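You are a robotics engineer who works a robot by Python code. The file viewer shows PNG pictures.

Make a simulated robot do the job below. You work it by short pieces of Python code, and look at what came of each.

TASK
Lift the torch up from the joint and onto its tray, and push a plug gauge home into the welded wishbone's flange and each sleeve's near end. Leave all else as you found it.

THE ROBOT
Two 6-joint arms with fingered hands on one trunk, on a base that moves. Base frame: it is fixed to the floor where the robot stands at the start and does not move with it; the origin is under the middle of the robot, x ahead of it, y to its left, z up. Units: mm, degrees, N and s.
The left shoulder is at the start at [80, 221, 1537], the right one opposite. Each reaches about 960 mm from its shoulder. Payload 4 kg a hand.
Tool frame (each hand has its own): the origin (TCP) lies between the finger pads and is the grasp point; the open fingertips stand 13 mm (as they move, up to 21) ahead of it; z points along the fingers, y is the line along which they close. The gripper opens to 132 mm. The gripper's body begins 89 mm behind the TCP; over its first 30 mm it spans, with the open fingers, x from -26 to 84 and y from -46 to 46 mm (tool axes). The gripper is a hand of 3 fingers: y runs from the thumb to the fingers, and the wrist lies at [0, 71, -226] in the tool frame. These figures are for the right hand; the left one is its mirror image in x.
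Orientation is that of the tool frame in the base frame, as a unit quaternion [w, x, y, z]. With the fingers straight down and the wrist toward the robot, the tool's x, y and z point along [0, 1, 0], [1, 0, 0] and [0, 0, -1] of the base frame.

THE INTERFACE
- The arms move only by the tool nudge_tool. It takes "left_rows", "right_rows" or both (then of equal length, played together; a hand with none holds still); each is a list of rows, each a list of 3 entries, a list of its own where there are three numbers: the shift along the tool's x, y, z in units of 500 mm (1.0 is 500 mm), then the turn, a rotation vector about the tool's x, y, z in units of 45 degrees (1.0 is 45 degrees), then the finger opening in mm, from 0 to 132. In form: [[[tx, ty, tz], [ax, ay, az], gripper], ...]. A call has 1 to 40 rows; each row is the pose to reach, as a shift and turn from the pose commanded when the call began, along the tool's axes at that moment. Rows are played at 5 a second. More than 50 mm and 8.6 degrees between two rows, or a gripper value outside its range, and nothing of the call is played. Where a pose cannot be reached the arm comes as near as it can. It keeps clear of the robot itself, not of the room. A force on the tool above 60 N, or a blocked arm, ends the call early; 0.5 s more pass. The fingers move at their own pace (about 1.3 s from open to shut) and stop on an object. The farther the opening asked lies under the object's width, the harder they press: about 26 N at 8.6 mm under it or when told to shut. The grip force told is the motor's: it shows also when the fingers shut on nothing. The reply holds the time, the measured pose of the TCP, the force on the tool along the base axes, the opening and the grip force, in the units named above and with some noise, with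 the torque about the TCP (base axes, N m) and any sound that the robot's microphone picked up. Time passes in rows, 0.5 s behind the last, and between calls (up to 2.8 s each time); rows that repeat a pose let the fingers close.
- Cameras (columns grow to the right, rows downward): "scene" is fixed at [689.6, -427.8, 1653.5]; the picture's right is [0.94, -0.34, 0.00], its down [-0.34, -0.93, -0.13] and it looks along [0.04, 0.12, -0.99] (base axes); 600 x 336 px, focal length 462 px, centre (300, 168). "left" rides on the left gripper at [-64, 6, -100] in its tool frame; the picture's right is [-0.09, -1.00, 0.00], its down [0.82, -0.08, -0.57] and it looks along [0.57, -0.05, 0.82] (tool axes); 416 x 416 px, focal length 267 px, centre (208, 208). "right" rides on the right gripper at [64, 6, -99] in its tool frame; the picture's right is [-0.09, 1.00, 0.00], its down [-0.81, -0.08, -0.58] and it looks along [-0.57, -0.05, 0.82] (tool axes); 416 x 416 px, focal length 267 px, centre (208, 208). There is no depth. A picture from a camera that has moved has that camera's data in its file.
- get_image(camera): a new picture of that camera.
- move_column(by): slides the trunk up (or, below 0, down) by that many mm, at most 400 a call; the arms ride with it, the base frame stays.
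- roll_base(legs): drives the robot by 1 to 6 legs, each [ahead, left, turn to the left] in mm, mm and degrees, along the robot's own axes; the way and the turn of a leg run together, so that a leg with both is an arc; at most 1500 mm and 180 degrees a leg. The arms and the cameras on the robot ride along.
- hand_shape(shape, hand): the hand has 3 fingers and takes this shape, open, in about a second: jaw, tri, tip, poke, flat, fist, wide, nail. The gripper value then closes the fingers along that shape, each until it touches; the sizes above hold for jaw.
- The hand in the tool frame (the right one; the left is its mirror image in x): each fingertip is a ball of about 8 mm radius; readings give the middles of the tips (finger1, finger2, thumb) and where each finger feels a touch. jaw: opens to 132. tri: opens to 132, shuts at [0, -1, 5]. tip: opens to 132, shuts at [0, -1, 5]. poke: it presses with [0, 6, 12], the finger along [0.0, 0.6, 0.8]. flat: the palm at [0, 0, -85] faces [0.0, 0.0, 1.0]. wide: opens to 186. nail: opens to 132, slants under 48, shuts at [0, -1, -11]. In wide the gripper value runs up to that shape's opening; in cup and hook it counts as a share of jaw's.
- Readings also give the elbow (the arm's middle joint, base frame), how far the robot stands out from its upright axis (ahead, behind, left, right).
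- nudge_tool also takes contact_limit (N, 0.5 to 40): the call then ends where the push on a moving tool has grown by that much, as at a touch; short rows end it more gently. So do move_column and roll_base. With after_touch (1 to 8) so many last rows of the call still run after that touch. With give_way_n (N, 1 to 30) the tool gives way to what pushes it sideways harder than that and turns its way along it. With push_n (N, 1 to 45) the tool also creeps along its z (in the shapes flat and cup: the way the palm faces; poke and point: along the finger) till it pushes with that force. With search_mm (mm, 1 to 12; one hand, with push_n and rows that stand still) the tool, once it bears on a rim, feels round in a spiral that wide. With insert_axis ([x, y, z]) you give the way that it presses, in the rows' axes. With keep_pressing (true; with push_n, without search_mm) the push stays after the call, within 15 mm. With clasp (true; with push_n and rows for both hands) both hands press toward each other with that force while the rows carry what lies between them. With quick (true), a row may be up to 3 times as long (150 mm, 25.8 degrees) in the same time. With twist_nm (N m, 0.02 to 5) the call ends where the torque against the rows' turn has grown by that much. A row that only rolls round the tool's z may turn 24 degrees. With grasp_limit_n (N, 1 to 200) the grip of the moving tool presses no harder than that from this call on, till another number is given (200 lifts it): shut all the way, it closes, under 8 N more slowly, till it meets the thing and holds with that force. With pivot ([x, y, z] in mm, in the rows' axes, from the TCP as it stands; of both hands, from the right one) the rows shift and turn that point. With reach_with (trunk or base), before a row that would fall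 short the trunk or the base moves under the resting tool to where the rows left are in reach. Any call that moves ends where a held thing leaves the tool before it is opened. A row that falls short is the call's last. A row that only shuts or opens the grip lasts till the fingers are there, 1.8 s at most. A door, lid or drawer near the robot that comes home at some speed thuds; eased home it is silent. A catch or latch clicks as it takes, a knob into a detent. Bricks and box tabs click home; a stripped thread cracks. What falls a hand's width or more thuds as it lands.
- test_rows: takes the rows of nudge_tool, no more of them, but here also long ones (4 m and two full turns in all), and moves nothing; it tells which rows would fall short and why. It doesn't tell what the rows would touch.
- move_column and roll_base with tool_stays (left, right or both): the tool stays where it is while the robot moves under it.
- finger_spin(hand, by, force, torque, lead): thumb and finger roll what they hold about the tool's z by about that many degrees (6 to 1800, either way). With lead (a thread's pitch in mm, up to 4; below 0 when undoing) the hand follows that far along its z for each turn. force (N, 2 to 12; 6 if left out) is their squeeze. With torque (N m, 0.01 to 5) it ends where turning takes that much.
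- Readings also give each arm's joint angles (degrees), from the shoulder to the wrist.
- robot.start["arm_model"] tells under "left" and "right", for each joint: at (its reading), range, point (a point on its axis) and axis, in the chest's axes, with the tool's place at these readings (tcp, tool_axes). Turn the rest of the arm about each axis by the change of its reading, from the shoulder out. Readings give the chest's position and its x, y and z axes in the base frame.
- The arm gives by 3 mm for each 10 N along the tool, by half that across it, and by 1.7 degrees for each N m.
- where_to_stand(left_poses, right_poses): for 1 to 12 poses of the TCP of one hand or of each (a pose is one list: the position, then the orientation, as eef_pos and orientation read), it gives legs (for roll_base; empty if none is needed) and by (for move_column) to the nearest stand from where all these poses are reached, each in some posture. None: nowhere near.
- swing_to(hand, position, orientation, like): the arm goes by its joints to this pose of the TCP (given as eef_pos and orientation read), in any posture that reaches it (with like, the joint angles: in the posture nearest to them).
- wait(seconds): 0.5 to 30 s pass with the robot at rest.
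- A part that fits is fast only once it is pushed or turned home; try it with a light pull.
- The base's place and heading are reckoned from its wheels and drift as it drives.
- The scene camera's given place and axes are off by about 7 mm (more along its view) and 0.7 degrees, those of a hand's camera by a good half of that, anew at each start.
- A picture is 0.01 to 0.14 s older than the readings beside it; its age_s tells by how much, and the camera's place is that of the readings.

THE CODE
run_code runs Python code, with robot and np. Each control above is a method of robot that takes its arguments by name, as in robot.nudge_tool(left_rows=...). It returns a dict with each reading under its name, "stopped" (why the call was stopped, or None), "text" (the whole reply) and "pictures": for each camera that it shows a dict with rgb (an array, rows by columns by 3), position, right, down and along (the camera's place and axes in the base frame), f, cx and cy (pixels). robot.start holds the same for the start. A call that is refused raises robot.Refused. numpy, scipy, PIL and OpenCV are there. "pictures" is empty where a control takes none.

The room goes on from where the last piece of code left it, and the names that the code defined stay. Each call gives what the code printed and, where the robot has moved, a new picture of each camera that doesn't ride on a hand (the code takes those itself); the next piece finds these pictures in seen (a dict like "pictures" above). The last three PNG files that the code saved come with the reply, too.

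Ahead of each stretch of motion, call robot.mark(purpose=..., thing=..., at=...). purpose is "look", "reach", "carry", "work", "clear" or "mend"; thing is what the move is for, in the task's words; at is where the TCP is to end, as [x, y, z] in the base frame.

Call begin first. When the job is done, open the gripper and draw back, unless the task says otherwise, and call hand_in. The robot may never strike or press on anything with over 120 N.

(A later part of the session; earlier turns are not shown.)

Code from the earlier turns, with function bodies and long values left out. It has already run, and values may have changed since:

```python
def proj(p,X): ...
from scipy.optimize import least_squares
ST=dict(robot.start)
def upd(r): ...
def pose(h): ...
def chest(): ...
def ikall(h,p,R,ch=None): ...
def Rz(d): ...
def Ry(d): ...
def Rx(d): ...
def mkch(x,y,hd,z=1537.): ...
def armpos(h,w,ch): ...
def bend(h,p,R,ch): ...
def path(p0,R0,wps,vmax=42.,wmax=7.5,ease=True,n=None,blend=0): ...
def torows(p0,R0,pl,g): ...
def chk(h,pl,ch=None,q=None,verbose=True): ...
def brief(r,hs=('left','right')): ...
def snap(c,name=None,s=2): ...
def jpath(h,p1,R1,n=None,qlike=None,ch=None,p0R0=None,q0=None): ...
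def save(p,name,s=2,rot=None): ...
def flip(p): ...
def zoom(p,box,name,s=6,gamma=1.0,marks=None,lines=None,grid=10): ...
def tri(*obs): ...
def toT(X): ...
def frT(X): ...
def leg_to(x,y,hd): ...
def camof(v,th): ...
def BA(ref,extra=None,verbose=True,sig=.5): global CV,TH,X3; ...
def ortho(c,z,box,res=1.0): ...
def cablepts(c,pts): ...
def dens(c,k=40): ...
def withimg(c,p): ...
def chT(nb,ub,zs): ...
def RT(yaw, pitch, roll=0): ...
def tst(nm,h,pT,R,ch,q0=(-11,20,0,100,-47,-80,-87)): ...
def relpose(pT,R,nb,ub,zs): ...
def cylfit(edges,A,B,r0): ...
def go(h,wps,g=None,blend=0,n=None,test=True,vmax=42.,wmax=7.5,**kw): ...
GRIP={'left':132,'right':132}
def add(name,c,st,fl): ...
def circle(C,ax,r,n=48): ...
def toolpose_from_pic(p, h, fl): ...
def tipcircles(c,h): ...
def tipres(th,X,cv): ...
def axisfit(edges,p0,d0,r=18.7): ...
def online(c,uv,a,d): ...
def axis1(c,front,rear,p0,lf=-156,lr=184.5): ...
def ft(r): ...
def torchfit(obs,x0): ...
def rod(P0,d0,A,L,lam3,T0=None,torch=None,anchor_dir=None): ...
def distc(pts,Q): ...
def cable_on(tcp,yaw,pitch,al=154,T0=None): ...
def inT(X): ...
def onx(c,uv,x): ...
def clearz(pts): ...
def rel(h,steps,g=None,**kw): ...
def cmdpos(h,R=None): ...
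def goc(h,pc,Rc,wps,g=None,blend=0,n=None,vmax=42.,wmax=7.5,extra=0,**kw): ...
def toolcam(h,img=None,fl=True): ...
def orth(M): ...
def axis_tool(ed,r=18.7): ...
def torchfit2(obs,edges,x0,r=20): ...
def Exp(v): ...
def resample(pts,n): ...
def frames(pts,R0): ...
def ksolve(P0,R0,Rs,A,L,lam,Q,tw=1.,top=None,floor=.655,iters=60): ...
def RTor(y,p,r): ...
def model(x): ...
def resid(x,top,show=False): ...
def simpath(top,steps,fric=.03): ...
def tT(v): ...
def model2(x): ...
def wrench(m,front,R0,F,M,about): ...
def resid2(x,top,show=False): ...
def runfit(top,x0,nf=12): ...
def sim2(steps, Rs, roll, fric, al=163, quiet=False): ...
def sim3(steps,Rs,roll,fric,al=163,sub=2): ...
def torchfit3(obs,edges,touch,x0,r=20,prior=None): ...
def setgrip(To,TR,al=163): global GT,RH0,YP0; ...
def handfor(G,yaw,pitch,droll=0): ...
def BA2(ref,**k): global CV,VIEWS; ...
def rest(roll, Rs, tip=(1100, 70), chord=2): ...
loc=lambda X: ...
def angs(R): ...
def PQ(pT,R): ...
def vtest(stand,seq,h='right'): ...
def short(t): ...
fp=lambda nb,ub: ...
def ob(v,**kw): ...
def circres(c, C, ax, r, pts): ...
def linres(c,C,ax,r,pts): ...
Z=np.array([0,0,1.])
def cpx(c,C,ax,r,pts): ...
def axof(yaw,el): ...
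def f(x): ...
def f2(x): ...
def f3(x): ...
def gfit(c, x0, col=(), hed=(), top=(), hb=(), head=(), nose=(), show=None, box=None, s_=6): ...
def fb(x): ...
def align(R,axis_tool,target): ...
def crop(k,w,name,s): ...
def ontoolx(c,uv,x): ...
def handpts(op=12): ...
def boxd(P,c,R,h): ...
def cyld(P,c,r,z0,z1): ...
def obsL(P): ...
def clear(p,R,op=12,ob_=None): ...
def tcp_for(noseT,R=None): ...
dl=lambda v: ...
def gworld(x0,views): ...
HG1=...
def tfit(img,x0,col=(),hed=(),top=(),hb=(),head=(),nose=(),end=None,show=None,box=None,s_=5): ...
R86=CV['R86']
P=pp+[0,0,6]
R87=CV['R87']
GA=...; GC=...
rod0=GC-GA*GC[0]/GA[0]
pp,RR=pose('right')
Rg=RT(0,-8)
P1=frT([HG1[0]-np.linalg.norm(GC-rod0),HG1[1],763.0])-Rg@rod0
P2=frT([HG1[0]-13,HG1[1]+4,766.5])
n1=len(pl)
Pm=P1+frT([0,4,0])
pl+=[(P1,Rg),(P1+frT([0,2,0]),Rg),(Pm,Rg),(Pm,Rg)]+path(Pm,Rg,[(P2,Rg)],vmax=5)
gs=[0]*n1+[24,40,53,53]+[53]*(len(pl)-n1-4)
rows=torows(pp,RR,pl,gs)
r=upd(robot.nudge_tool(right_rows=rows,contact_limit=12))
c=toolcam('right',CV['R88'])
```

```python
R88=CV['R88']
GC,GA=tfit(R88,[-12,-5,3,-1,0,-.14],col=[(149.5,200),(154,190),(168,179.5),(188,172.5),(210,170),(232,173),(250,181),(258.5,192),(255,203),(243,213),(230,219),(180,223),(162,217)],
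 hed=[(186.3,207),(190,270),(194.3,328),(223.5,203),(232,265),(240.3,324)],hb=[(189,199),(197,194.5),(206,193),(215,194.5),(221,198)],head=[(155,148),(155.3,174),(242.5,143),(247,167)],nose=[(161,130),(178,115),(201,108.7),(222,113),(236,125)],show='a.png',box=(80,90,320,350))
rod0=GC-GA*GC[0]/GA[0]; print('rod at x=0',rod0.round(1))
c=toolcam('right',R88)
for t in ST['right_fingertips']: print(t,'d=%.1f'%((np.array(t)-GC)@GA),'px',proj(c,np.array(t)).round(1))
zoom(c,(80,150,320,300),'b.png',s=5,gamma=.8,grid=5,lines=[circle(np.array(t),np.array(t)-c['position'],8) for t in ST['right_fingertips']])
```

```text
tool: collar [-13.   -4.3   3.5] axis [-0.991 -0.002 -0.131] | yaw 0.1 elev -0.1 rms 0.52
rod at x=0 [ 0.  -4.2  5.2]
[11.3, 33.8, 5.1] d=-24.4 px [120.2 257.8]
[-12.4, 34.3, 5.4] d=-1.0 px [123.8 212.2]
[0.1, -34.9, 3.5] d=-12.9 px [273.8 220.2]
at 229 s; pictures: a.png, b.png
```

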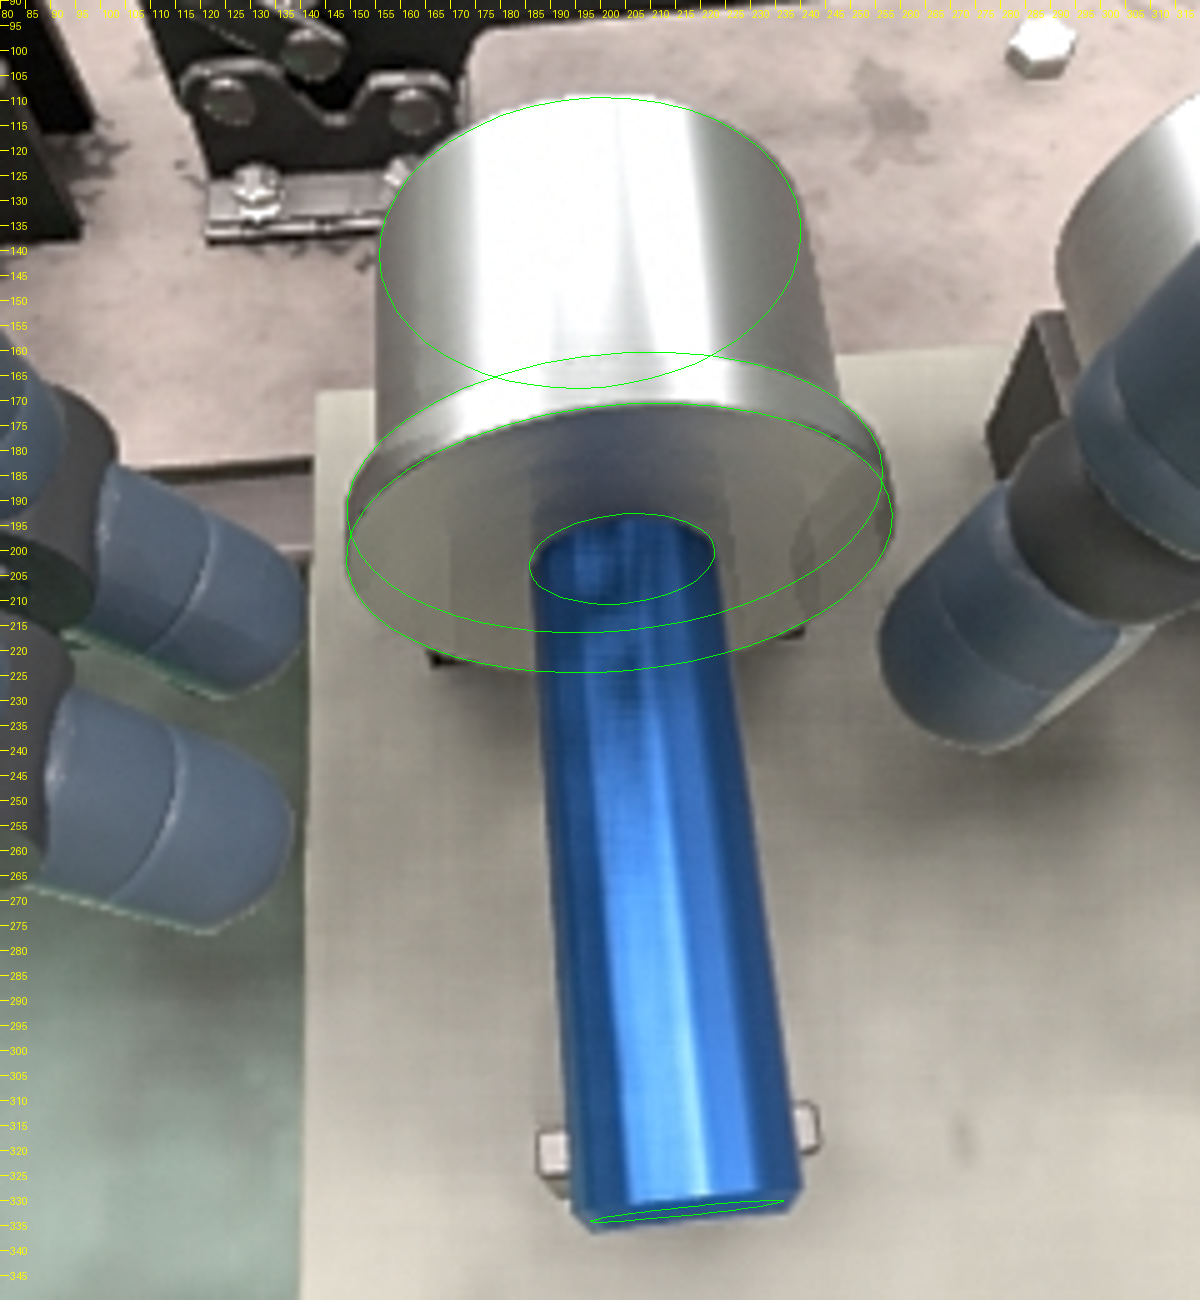

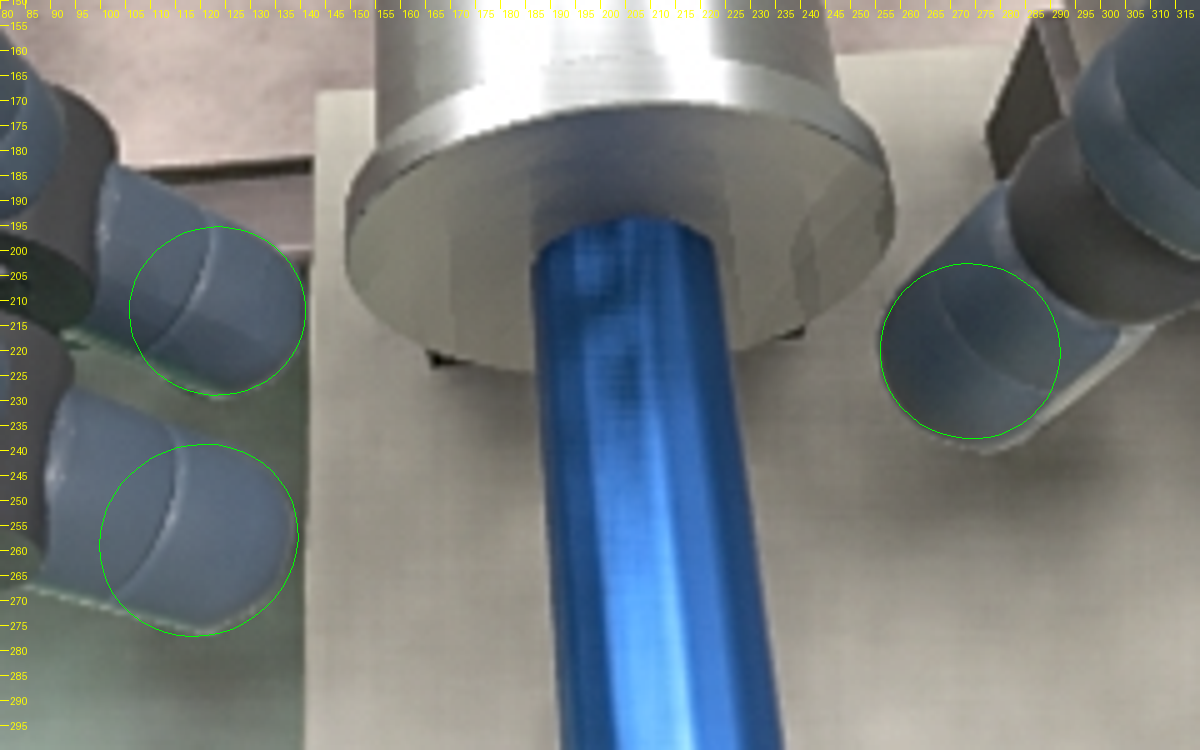

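```python
robot.mark(purpose='reach',thing='plug gauge',at=(pose('right')[0]+frT([2.5,0,-1.7])).tolist())
r=rel('right',[(-2.5,0,1.7)]*3,g=[53,47,0],grasp_limit_n=5); ft(r)
add('R89','right',6,True); c=toolcam('right',CV['R89']); C=GC-[-2.5,0,1.7]
zoom(c,(80,90,320,350),'a.png',s=5,gamma=.8,grid=5,lines=[circle(C+GA*d,GA,r_) for d,r_ in [(0,25.8),(37,22.7),(-56.7,7.4)]])
```

```text
t 230.9 stopped: None
right [915.3, -443.1, 766.8] [-0.059, 0.427, 0.902, 0.031] F [0.0, 0.4, -0.4] T [0.03, 0.0, 0.03] w 29.1 0.0 q [49.4, -0.8, 0.0, 116.6, -29.4, -87.3, -148.4]
base [1172.9, 132.5, -50.7] chest [1172.6, 130.2, 1252.4]
  > right_touch: [-, -, [-2.9, -17.9, -0.6]]
  > right joints allow a turn about the tool's z of: [50.0, -20.0]
TCP in table frame [921.1 430.9 766.8] tips [[11.8, 17.0, 5.4], [-11.9, 30.5, 5.7], [-0.4, -20.8, 4.0]]
T-frame F [-0.31   0.252 -0.4  ] T [0.019 0.023 0.03 ] | tool F [0.253 0.251 0.439] T [-0.015  0.023 -0.032]
pic 89 right [ 888.4 -401.2  874.3] [ 0.252 -0.389 -0.886]
at 231 s; pictures: scene, a.png
```

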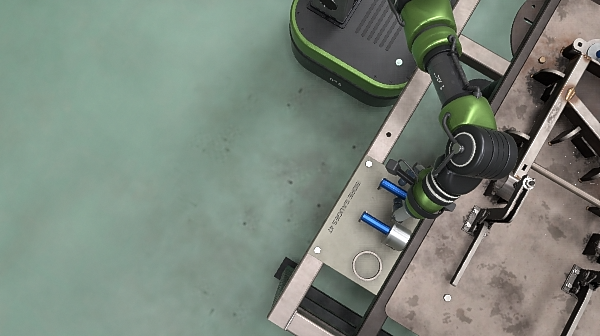

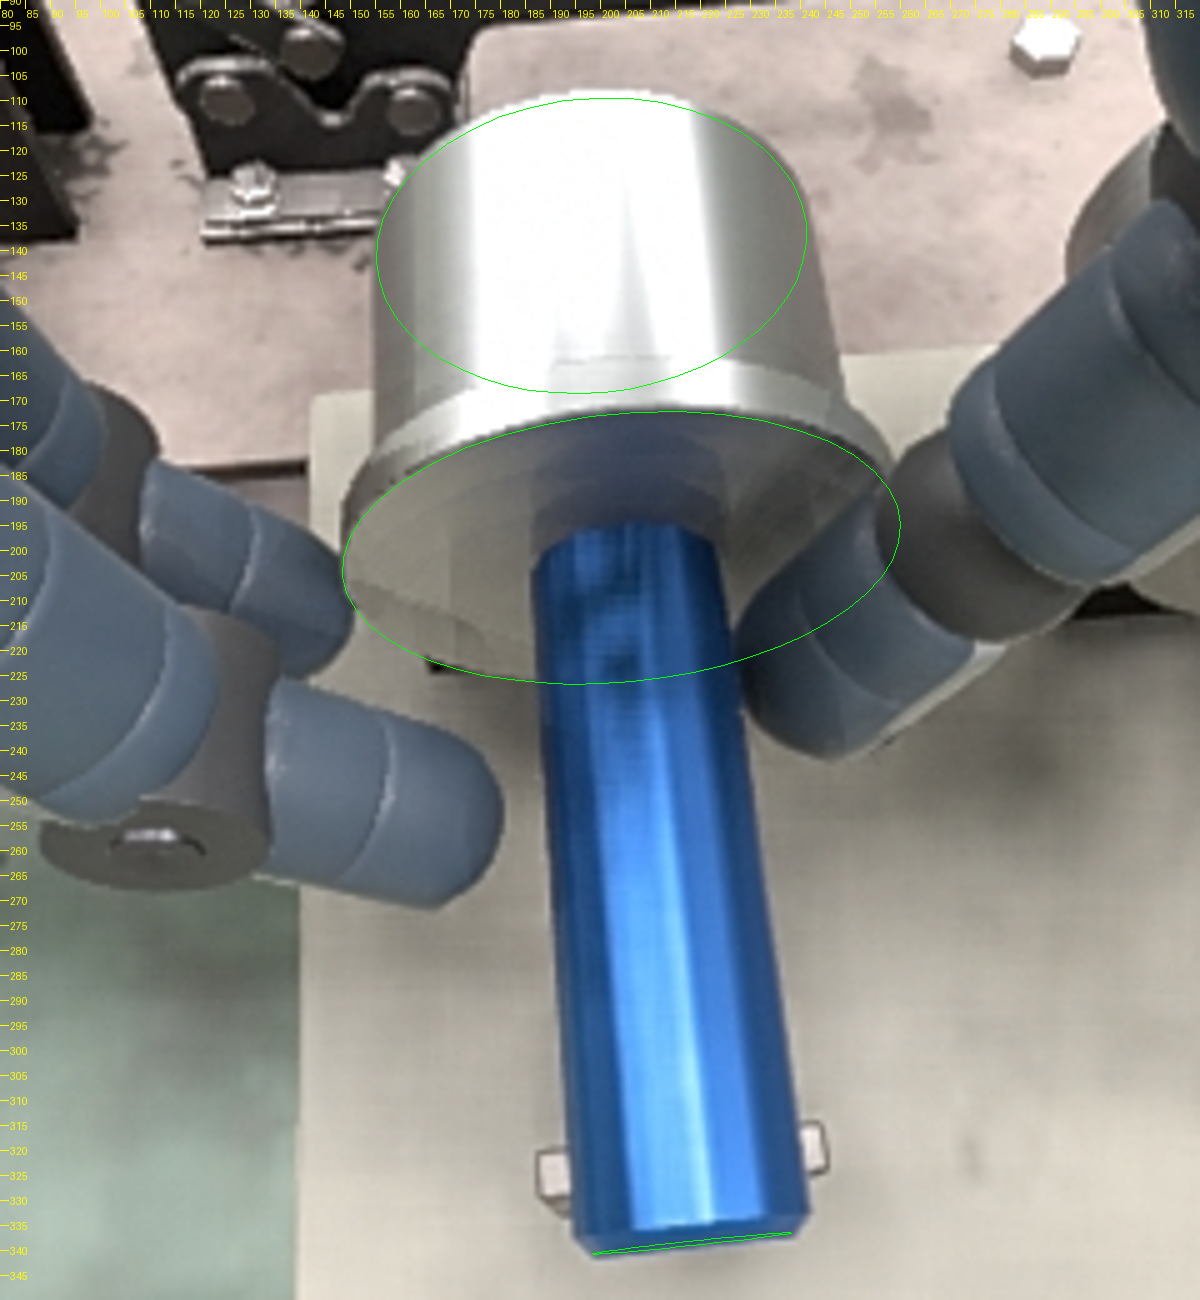

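```python
r=rel('right',[(0,0,0)]*3,g=0,grasp_limit_n=200); ft(r)
print(r['right_grip_force'])
add('R90','right',6,True); c=toolcam('right',CV['R90'])
zoom(c,(80,90,320,350),'a.png',s=5,gamma=.8,grid=5,lines=[circle(C+GA*d,GA,r_) for d,r_ in [(0,25.8),(37,22.7),(-56.7,7.4)]])
```

```text
t 233.1 stopped: None
right [915.5, -443.2, 766.7] [-0.059, 0.427, 0.902, 0.031] F [-0.7, -0.7, -0.8] T [0.03, 0.0, -0.04] w 24.6 26.6 q [49.3, -0.8, 0.0, 116.7, -29.4, -87.4, -148.3]
base [1172.9, 132.5, -50.7] chest [1172.3, 129.7, 1252.4]
  > right_touch: [[11.1, 4.8, 4.2], [-10.9, 20.4, 3.9], [-0.1, -13.5, 0.0]]
  > right joints allow a turn about the tool's z of: [50.0, -20.0]
TCP in table frame [921.3 431.  766.7] tips [[12.1, 9.8, 4.8], [-12.4, 26.9, 5.1], [-0.4, -18.7, 3.1]]
T-frame F [ 0.102 -0.985 -0.8  ] T [ 0.019  0.023 -0.04 ] | tool F [-0.203 -0.989  0.774] T [-0.024  0.023  0.037]
26.6
pic 90 right [ 888.5 -401.4  874.1] [ 0.252 -0.388 -0.886]
at 233 s; pictures: scene, a.png
```

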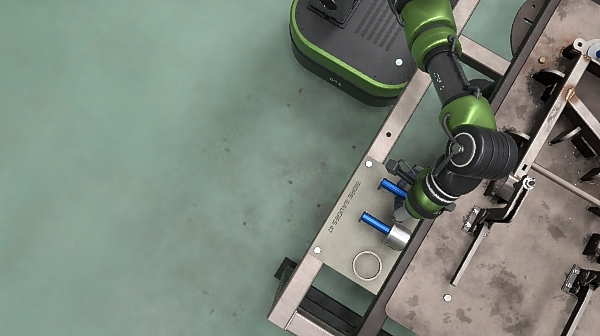

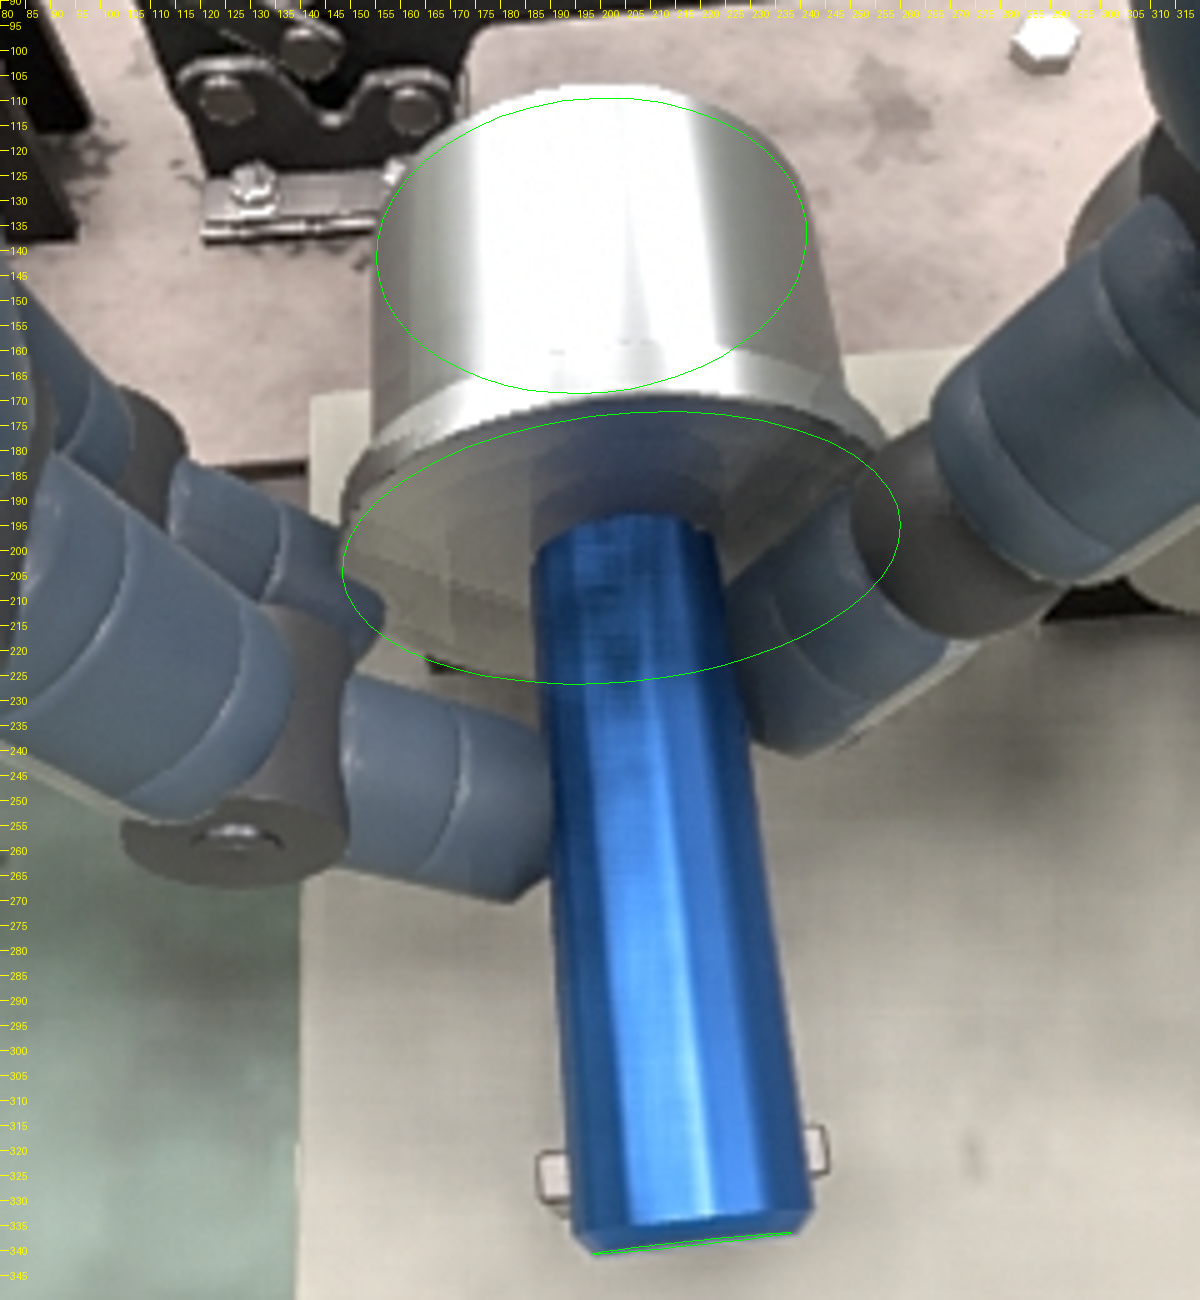

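```python
robot.mark(purpose='carry',thing='plug gauge',at=(pose('right')[0]+[0,0,14]).tolist())
up=pose('right')[1].T@Z
r=rel('right',[up*2,up*5,up*9,up*12.5,up*14],g=0); ft(r)
add('R91','right',6,True); c=toolcam('right',CV['R91'])
zoom(c,(80,90,320,350),'a.png',s=5,gamma=.8,grid=5,lines=[circle(C+GA*d,GA,r_) for d,r_ in [(0,25.8),(37,22.7),(-56.7,7.4)]])
```

```text
t 235.2 stopped: None
right [917.1, -445.4, 781.0] [-0.06, 0.428, 0.901, 0.031] F [-0.9, -0.2, -5.6] T [0.09, 0.06, 0.01] w 23.8 26.2 q [49.2, 0.0, 0.0, 118.3, -29.6, -89.6, -149.5]
base [1172.9, 132.5, -50.7] chest [1173.0, 128.5, 1253.0]
  > right_touch: [[11.9, 5.3, 4.4], [-11.9, 22.1, 4.5], [0.2, -13.5, 1.8]]
  > right joints allow a turn about the tool's z of: [50.0, -20.0]
TCP in table frame [924.  430.8 781. ] tips [[12.1, 9.8, 4.8], [-12.4, 26.9, 5.1], [-0.4, -18.7, 3.1]]
T-frame F [-0.412 -0.825 -5.6  ] T [0.01  0.108 0.01 ] | tool F [-0.344 -0.849  5.601] T [-0.009  0.108 -0.011]
pic 91 right [ 887.8 -402.   887.3] [ 0.253 -0.386 -0.887]
at 235 s; pictures: scene, a.png
```

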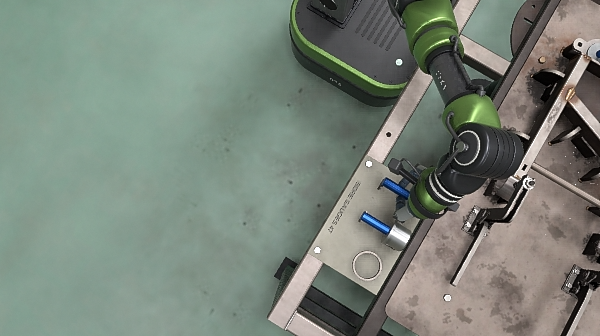

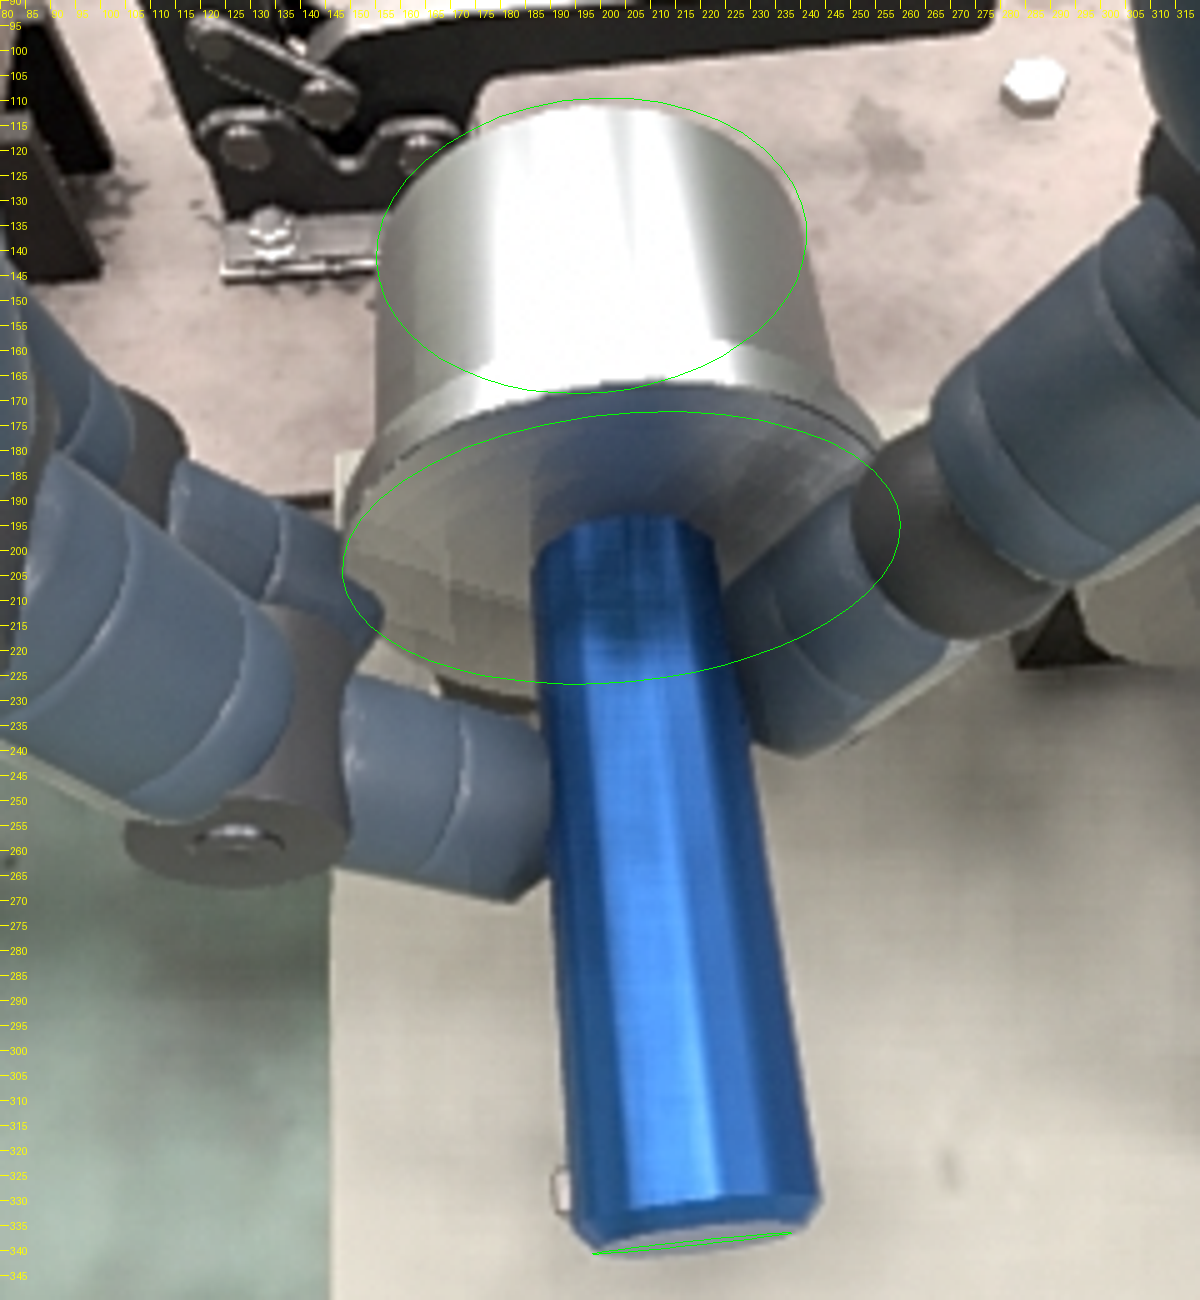

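```python
R91=CV['R91']
GC,GA=tfit(R91,[-11.5,-4.3,3,-1,0,-.08],col=[(149.5,193),(158,183),(170,175.5),(188,169),(210,166),(232,169),(246,175),(254,182),(168,224),(182,228.5)],
 hed=[(186.3,207),(187,232),(191,280),(194.3,328),(223,203),(233.5,265),(243.5,326)],hb=[(189,198.5),(197,194.3),(206,192.7),(215,194),(221,197.5)],head=[(155.3,150),(155.3,174),(242,145),(246.5,165)],nose=[(161,132),(178,117),(201,110.7),(222,115),(236,127)],end=(219,337.5),show='a.png',box=(80,90,320,350))
add('R92','right',6,True)
d=np.abs(CV['R92']['rgb'].astype(float)-R91['rgb'].astype(float)).mean(2); print('picture change',d[100:340,150:260].mean().round(2),d[100:340,150:260].max(), CV['R92'].get('age_s'))
pp,RR=pose('right'); Ra=align(RR,GA,frT([1,0,0])); print(angs(Ra))
# sleeves from all good views
for k in CV:
    c=CV[k]; H,W=c['rgb'].shape[:2]; o=[]
    for nm in ('sl1','sl2'):
        uv=proj(c,X3[nm]); d=X3[nm]-np.array(c['position'])
        if d@np.array(c['along'])>0 and 0<uv[0]<W and 0<uv[1]<H and np.linalg.norm(d)<600 and toT(d)[0]>0: o.append((nm,uv.round().tolist(),int(np.linalg.norm(d))))
    if o: print(k,o)
```

```text
tool: collar [-10.6  -4.1   1.2] axis [-0.999  0.001 -0.044] | yaw 0.2 elev -5.2 rms 0.49
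pic 92 right [ 887.8 -402.   887.3] [ 0.253 -0.386 -0.887]
picture change 8.73 23.333333333333332 0.045
[-0.1 -2.5  0.3]
R38 [('sl2', [63.0, 247.0], 508)]
L51 [('sl2', [54.0, 91.0], 570)]
L53 [('sl2', [54.0, 91.0], 570)]
L55 [('sl2', [54.0, 91.0], 570)]
L57 [('sl2', [55.0, 91.0], 570)]
L59 [('sl2', [54.0, 91.0], 571)]
L61 [('sl2', [54.0, 91.0], 571)]
L63 [('sl2', [54.0, 91.0], 571)]
R78 [('sl2', [390.0, 142.0], 487)]
R79 [('sl2', [262.0, 47.0], 528)]
R80 [('sl2', [277.0, 38.0], 495)]
R81 [('sl2', [280.0, 8.0], 484)]
R82 [('sl2', [277.0, 55.0], 504)]
R83 [('sl1', [76.0, 155.0], 370), ('sl2', [101.0, 52.0], 564)]
R84 [('sl1', [76.0, 155.0], 370), ('sl2', [100.0, 51.0], 564)]
R85 [('sl1', [42.0, 98.0], 324)]
R86 [('sl1', [44.0, 106.0], 329)]
R87 [('sl1', [59.0, 140.0], 339), ('sl2', [97.0, 50.0], 546)]
R88 [('sl1', [42.0, 99.0], 314)]
R89 [('sl1', [41.0, 98.0], 311)]
R90 [('sl1', [40.0, 98.0], 311)]
R91 [('sl1', [48.0, 108.0], 319)]
R92 [('sl1', [48.0, 108.0], 319)]
at 235 s; pictures: a.png
```

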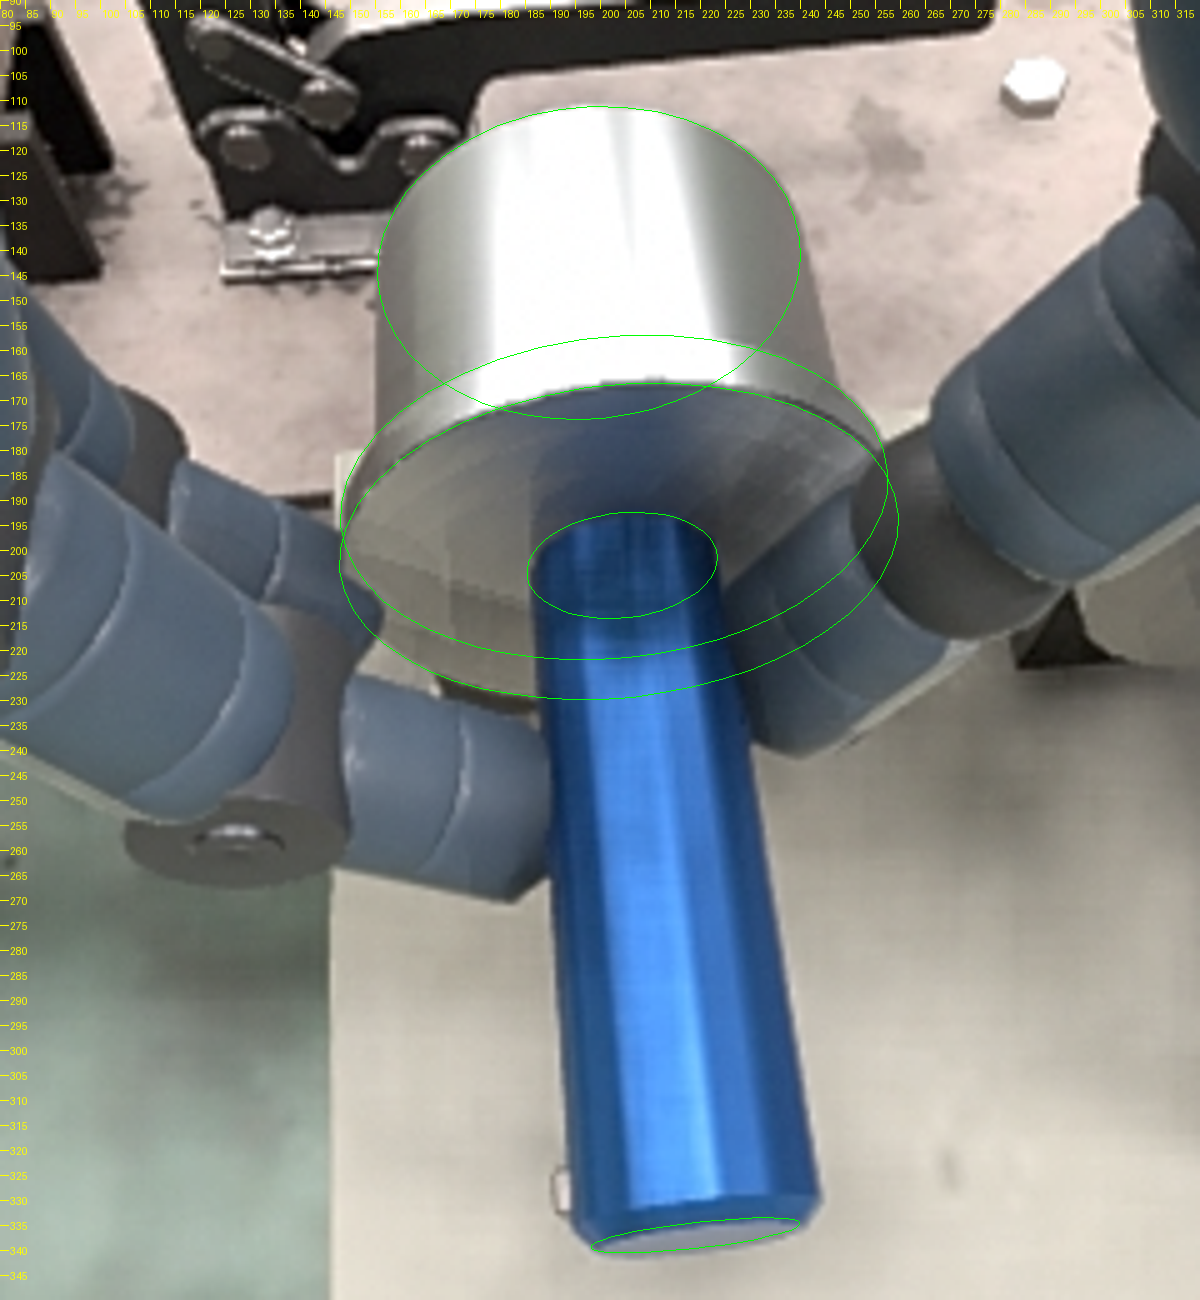

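```python
r=upd(robot.wait(seconds=2)); ft(r); print(r['right_mean force'],r['right_touch'],r['right_fingertips'])
add('R93','right',6,True); c=toolcam('right',CV['R93'])
zoom(c,(80,90,320,350),'a.png',s=5,gamma=.8,grid=5,lines=[circle(GC+GA*d,GA,r_) for d,r_ in [(0,25.8),(37,22.7),(-56.7,7.4)]])
```

```text
T-frame F [-1.086  0.883 -6.1  ] T [0.004 0.1   0.   ] | tool F [0.253 0.857 6.195] T [-0.004  0.1   -0.   ]
[0.04, -0.09, -5.75] [[12.1, 3.8, 4.9], [-11.1, 20.8, 4.1], [-0.1, -13.0, 1.4]] [[12.1, 9.8, 4.8], [-13.1, 26.7, 4.9], [-0.4, -18.7, 3.1]]
pic 93 right [ 887.8 -402.   887.2] [ 0.253 -0.385 -0.887]
at 237 s; pictures: scene, a.png
```

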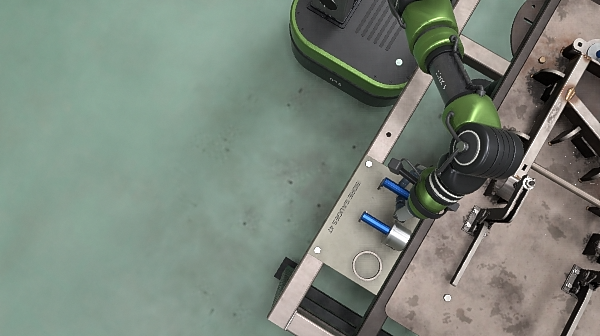

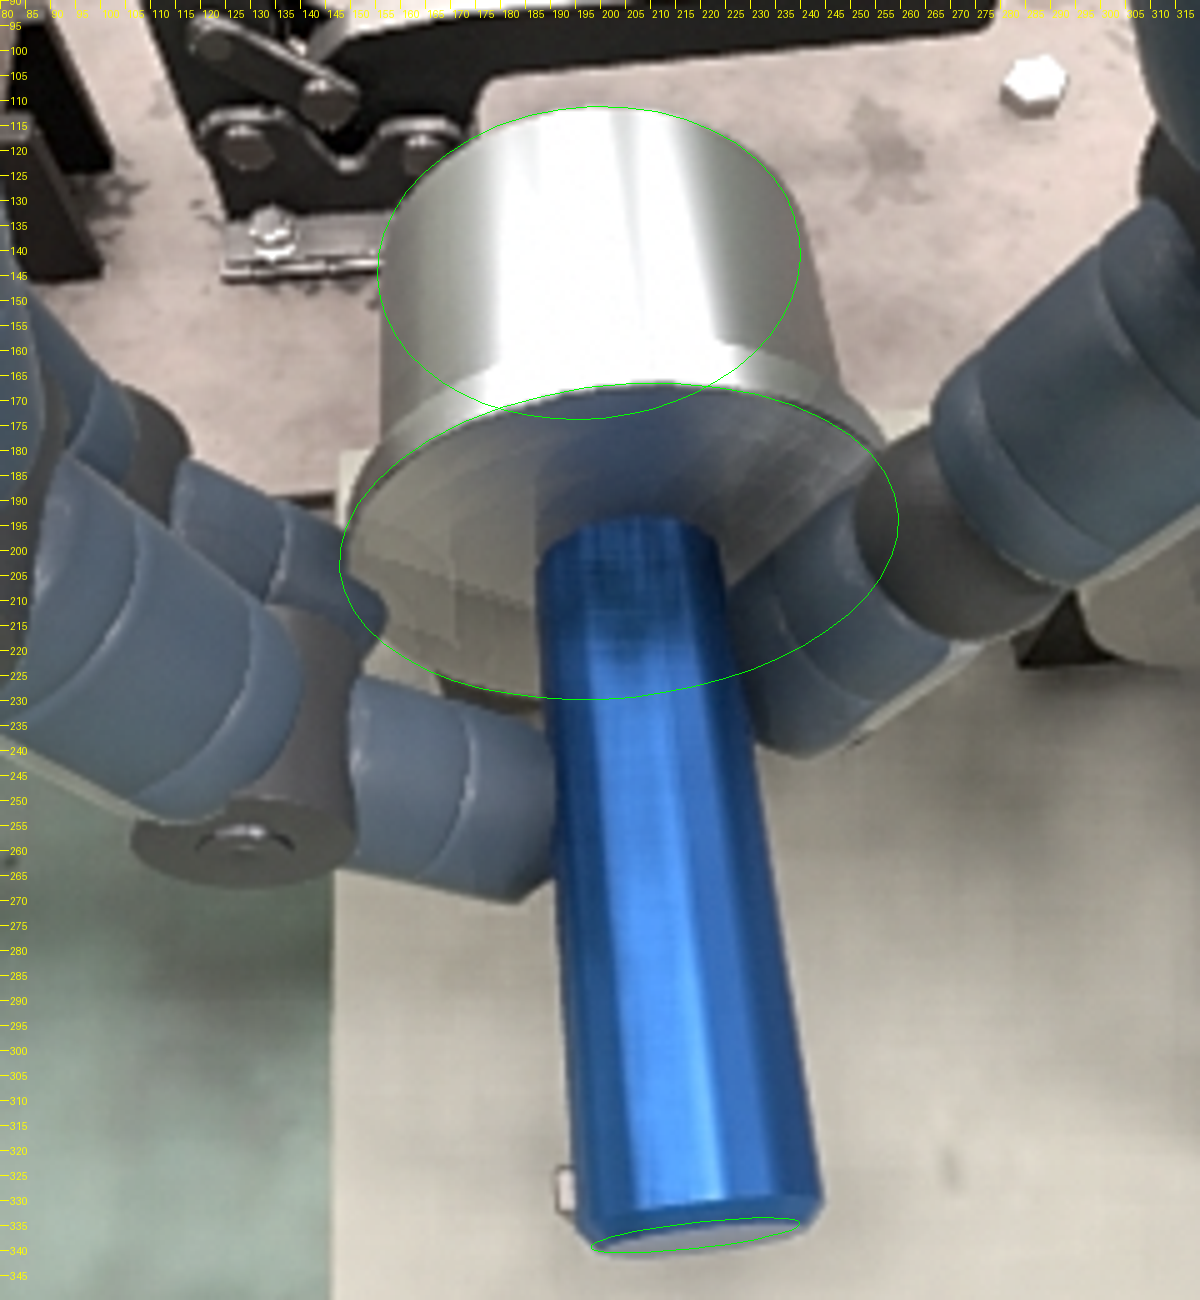

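```python
NN=frT([1,0,0])
def show(k,box,name,s,g=.8,rod=None):
    zoom(CV[k],box,name,s=s,gamma=g,grid=5,lines=[circle(X3[n],NN,23.5) for n in('sl1','sl2')]+[[frT([x,632,715]) for x in (1120,1230,1345)]])
show('R78',(355,60,416,215),'a.png',8); show('R87',(30,0,150,175),'b.png',7); show('R82',(215,5,340,95),'c.png',10)
```

```text
at 237 s; pictures: a.png, b.png, c.png
```

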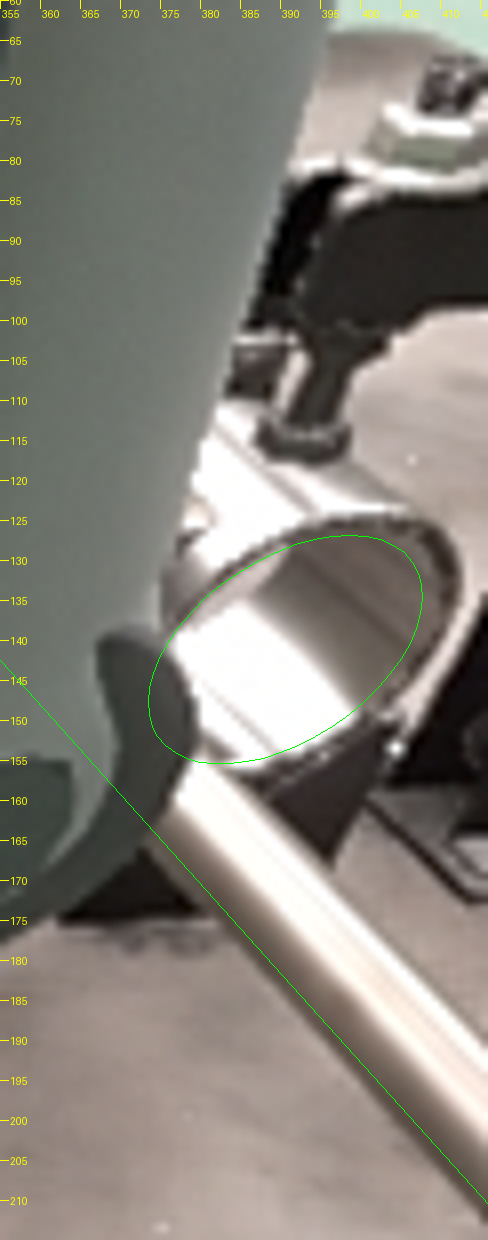

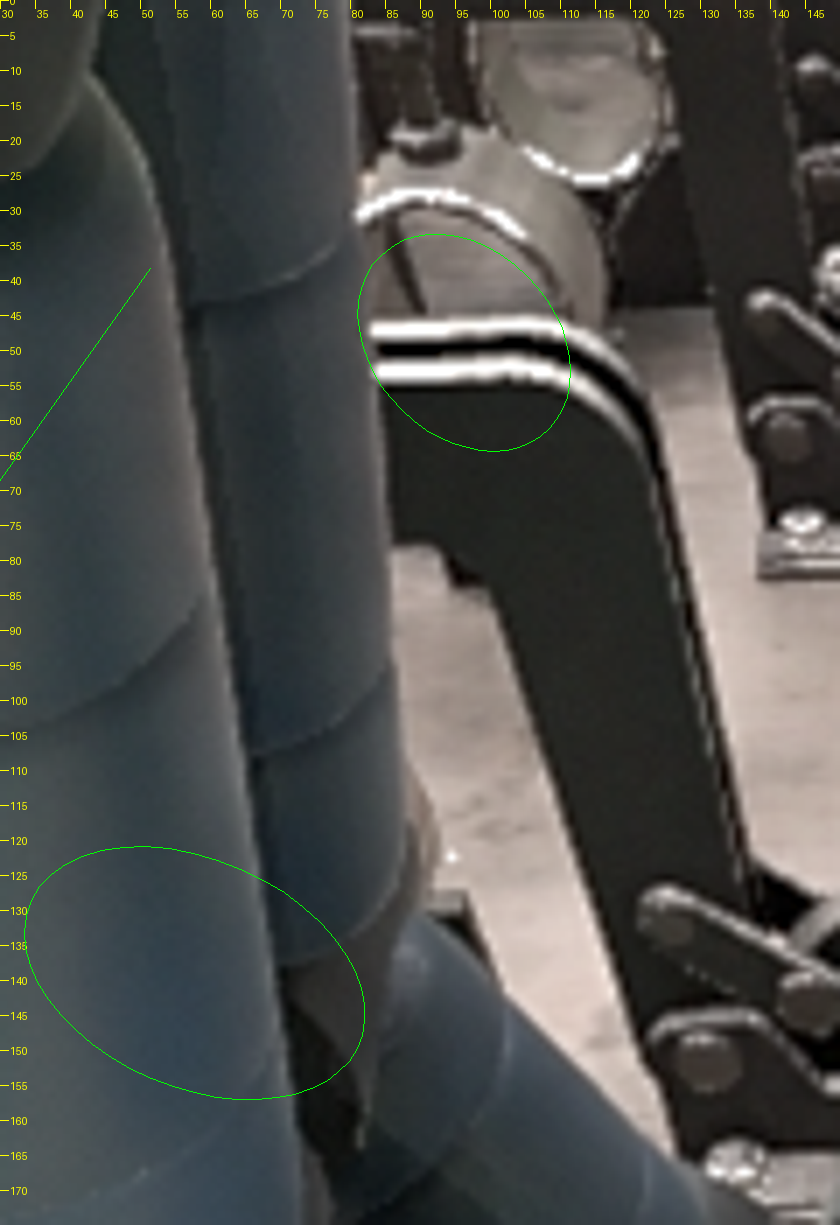

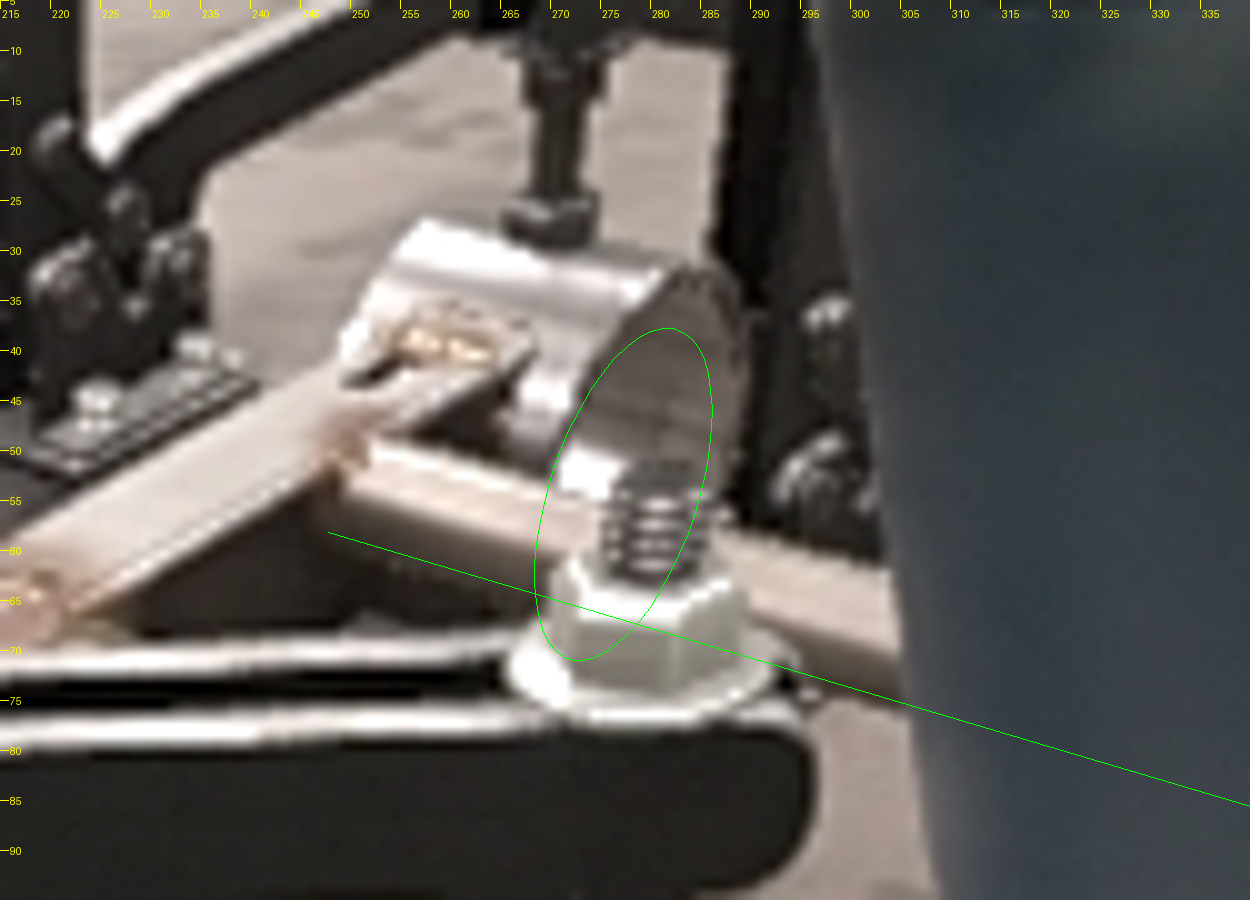

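```python
rodv=[('R78',[(377,160.5),(416,201)]),('R82',[(250,54),(303,69)]),('L65',[(50,91.3),(150,104.7)]),('S',[(533,165.8),(599,204.5)]),('R3',[(154.5,297),(144.5,349)])]
def fr(x):
    A=frT([1120,x[0],x[1]]); B=frT([1345,x[2],x[3]]); a=(B-A)/np.linalg.norm(B-A)
    return np.concatenate([linres(CV[k],A,a,0,p) for k,p in rodv])
s=least_squares(fr,[622,718,622,718.]); print('rod',s.x.round(1),s.fun.round(1)); ROD=s.x
s2v=[('R84',[(95,32.5),(107,36),(115,45),(117.5,55),(113,63),(103,66.8),(92,62),(84.5,53),(81.5,43),(86,35)]),('R78',[(403,124),(411,127),(412.5,133),(409,142),(402,150),(393,155.5),(384,157.5),(377,137),(385,129.5),(394,125.5)]),('R82',[(285,31),(289.5,37),(289,48),(277,37.5),(272,46)]),('R87',[(82,29),(90,26.5),(100,29),(108,36)])]
s=least_squares(lambda x:np.concatenate([cpx(CV[k],frT(x[:3]),NN,x[3],p) for k,p in s2v]),[1338,565,700,26]); print('sleeve2',s.x.round(1),s.fun.round(1)); S2=s.x
zoom(CV['R84'],(70,15,130,80),'a.png',s=16,gamma=.8,grid=5,lines=[circle(frT(S2[:3]),NN,r_) for r_ in (S2[3],23.3)])
zoom(CV['R83'],(50,100,120,180),'b.png',s=14,gamma=1.2,grid=5,lines=[circle(frT([1093,565.5,S2[2]]),NN,r_) for r_ in (S2[3],23.3)])
zoom(withimg(CV['S'],seen['scene']),(470,150,560,230),'c.png',s=12,gamma=.8,grid=5,lines=[circle(frT([1093,565.5,S2[2]]),NN,r_) for r_ in (S2[3],23.3)])
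```

```text
rod [623.  715.8 626.  717.1] [1.3 0.7 1.3 1.4 0.5 1.5 0.1 2.2 0.3 0.8]
sleeve2 [1335.6  564.8  701.8   28.1] [0.5 0.2 0.2 0.5 0.2 0.5 0.2 0.6 0.3 0.1 1.7 1.4 1.2 0.7 0.  0.5 0.5 0.5 0.7 1.4 1.  0.3 0.2 0.3 0.1 1.6 1.7 1.5 0.8]
at 237 s; pictures: a.png, b.png, c.png
```

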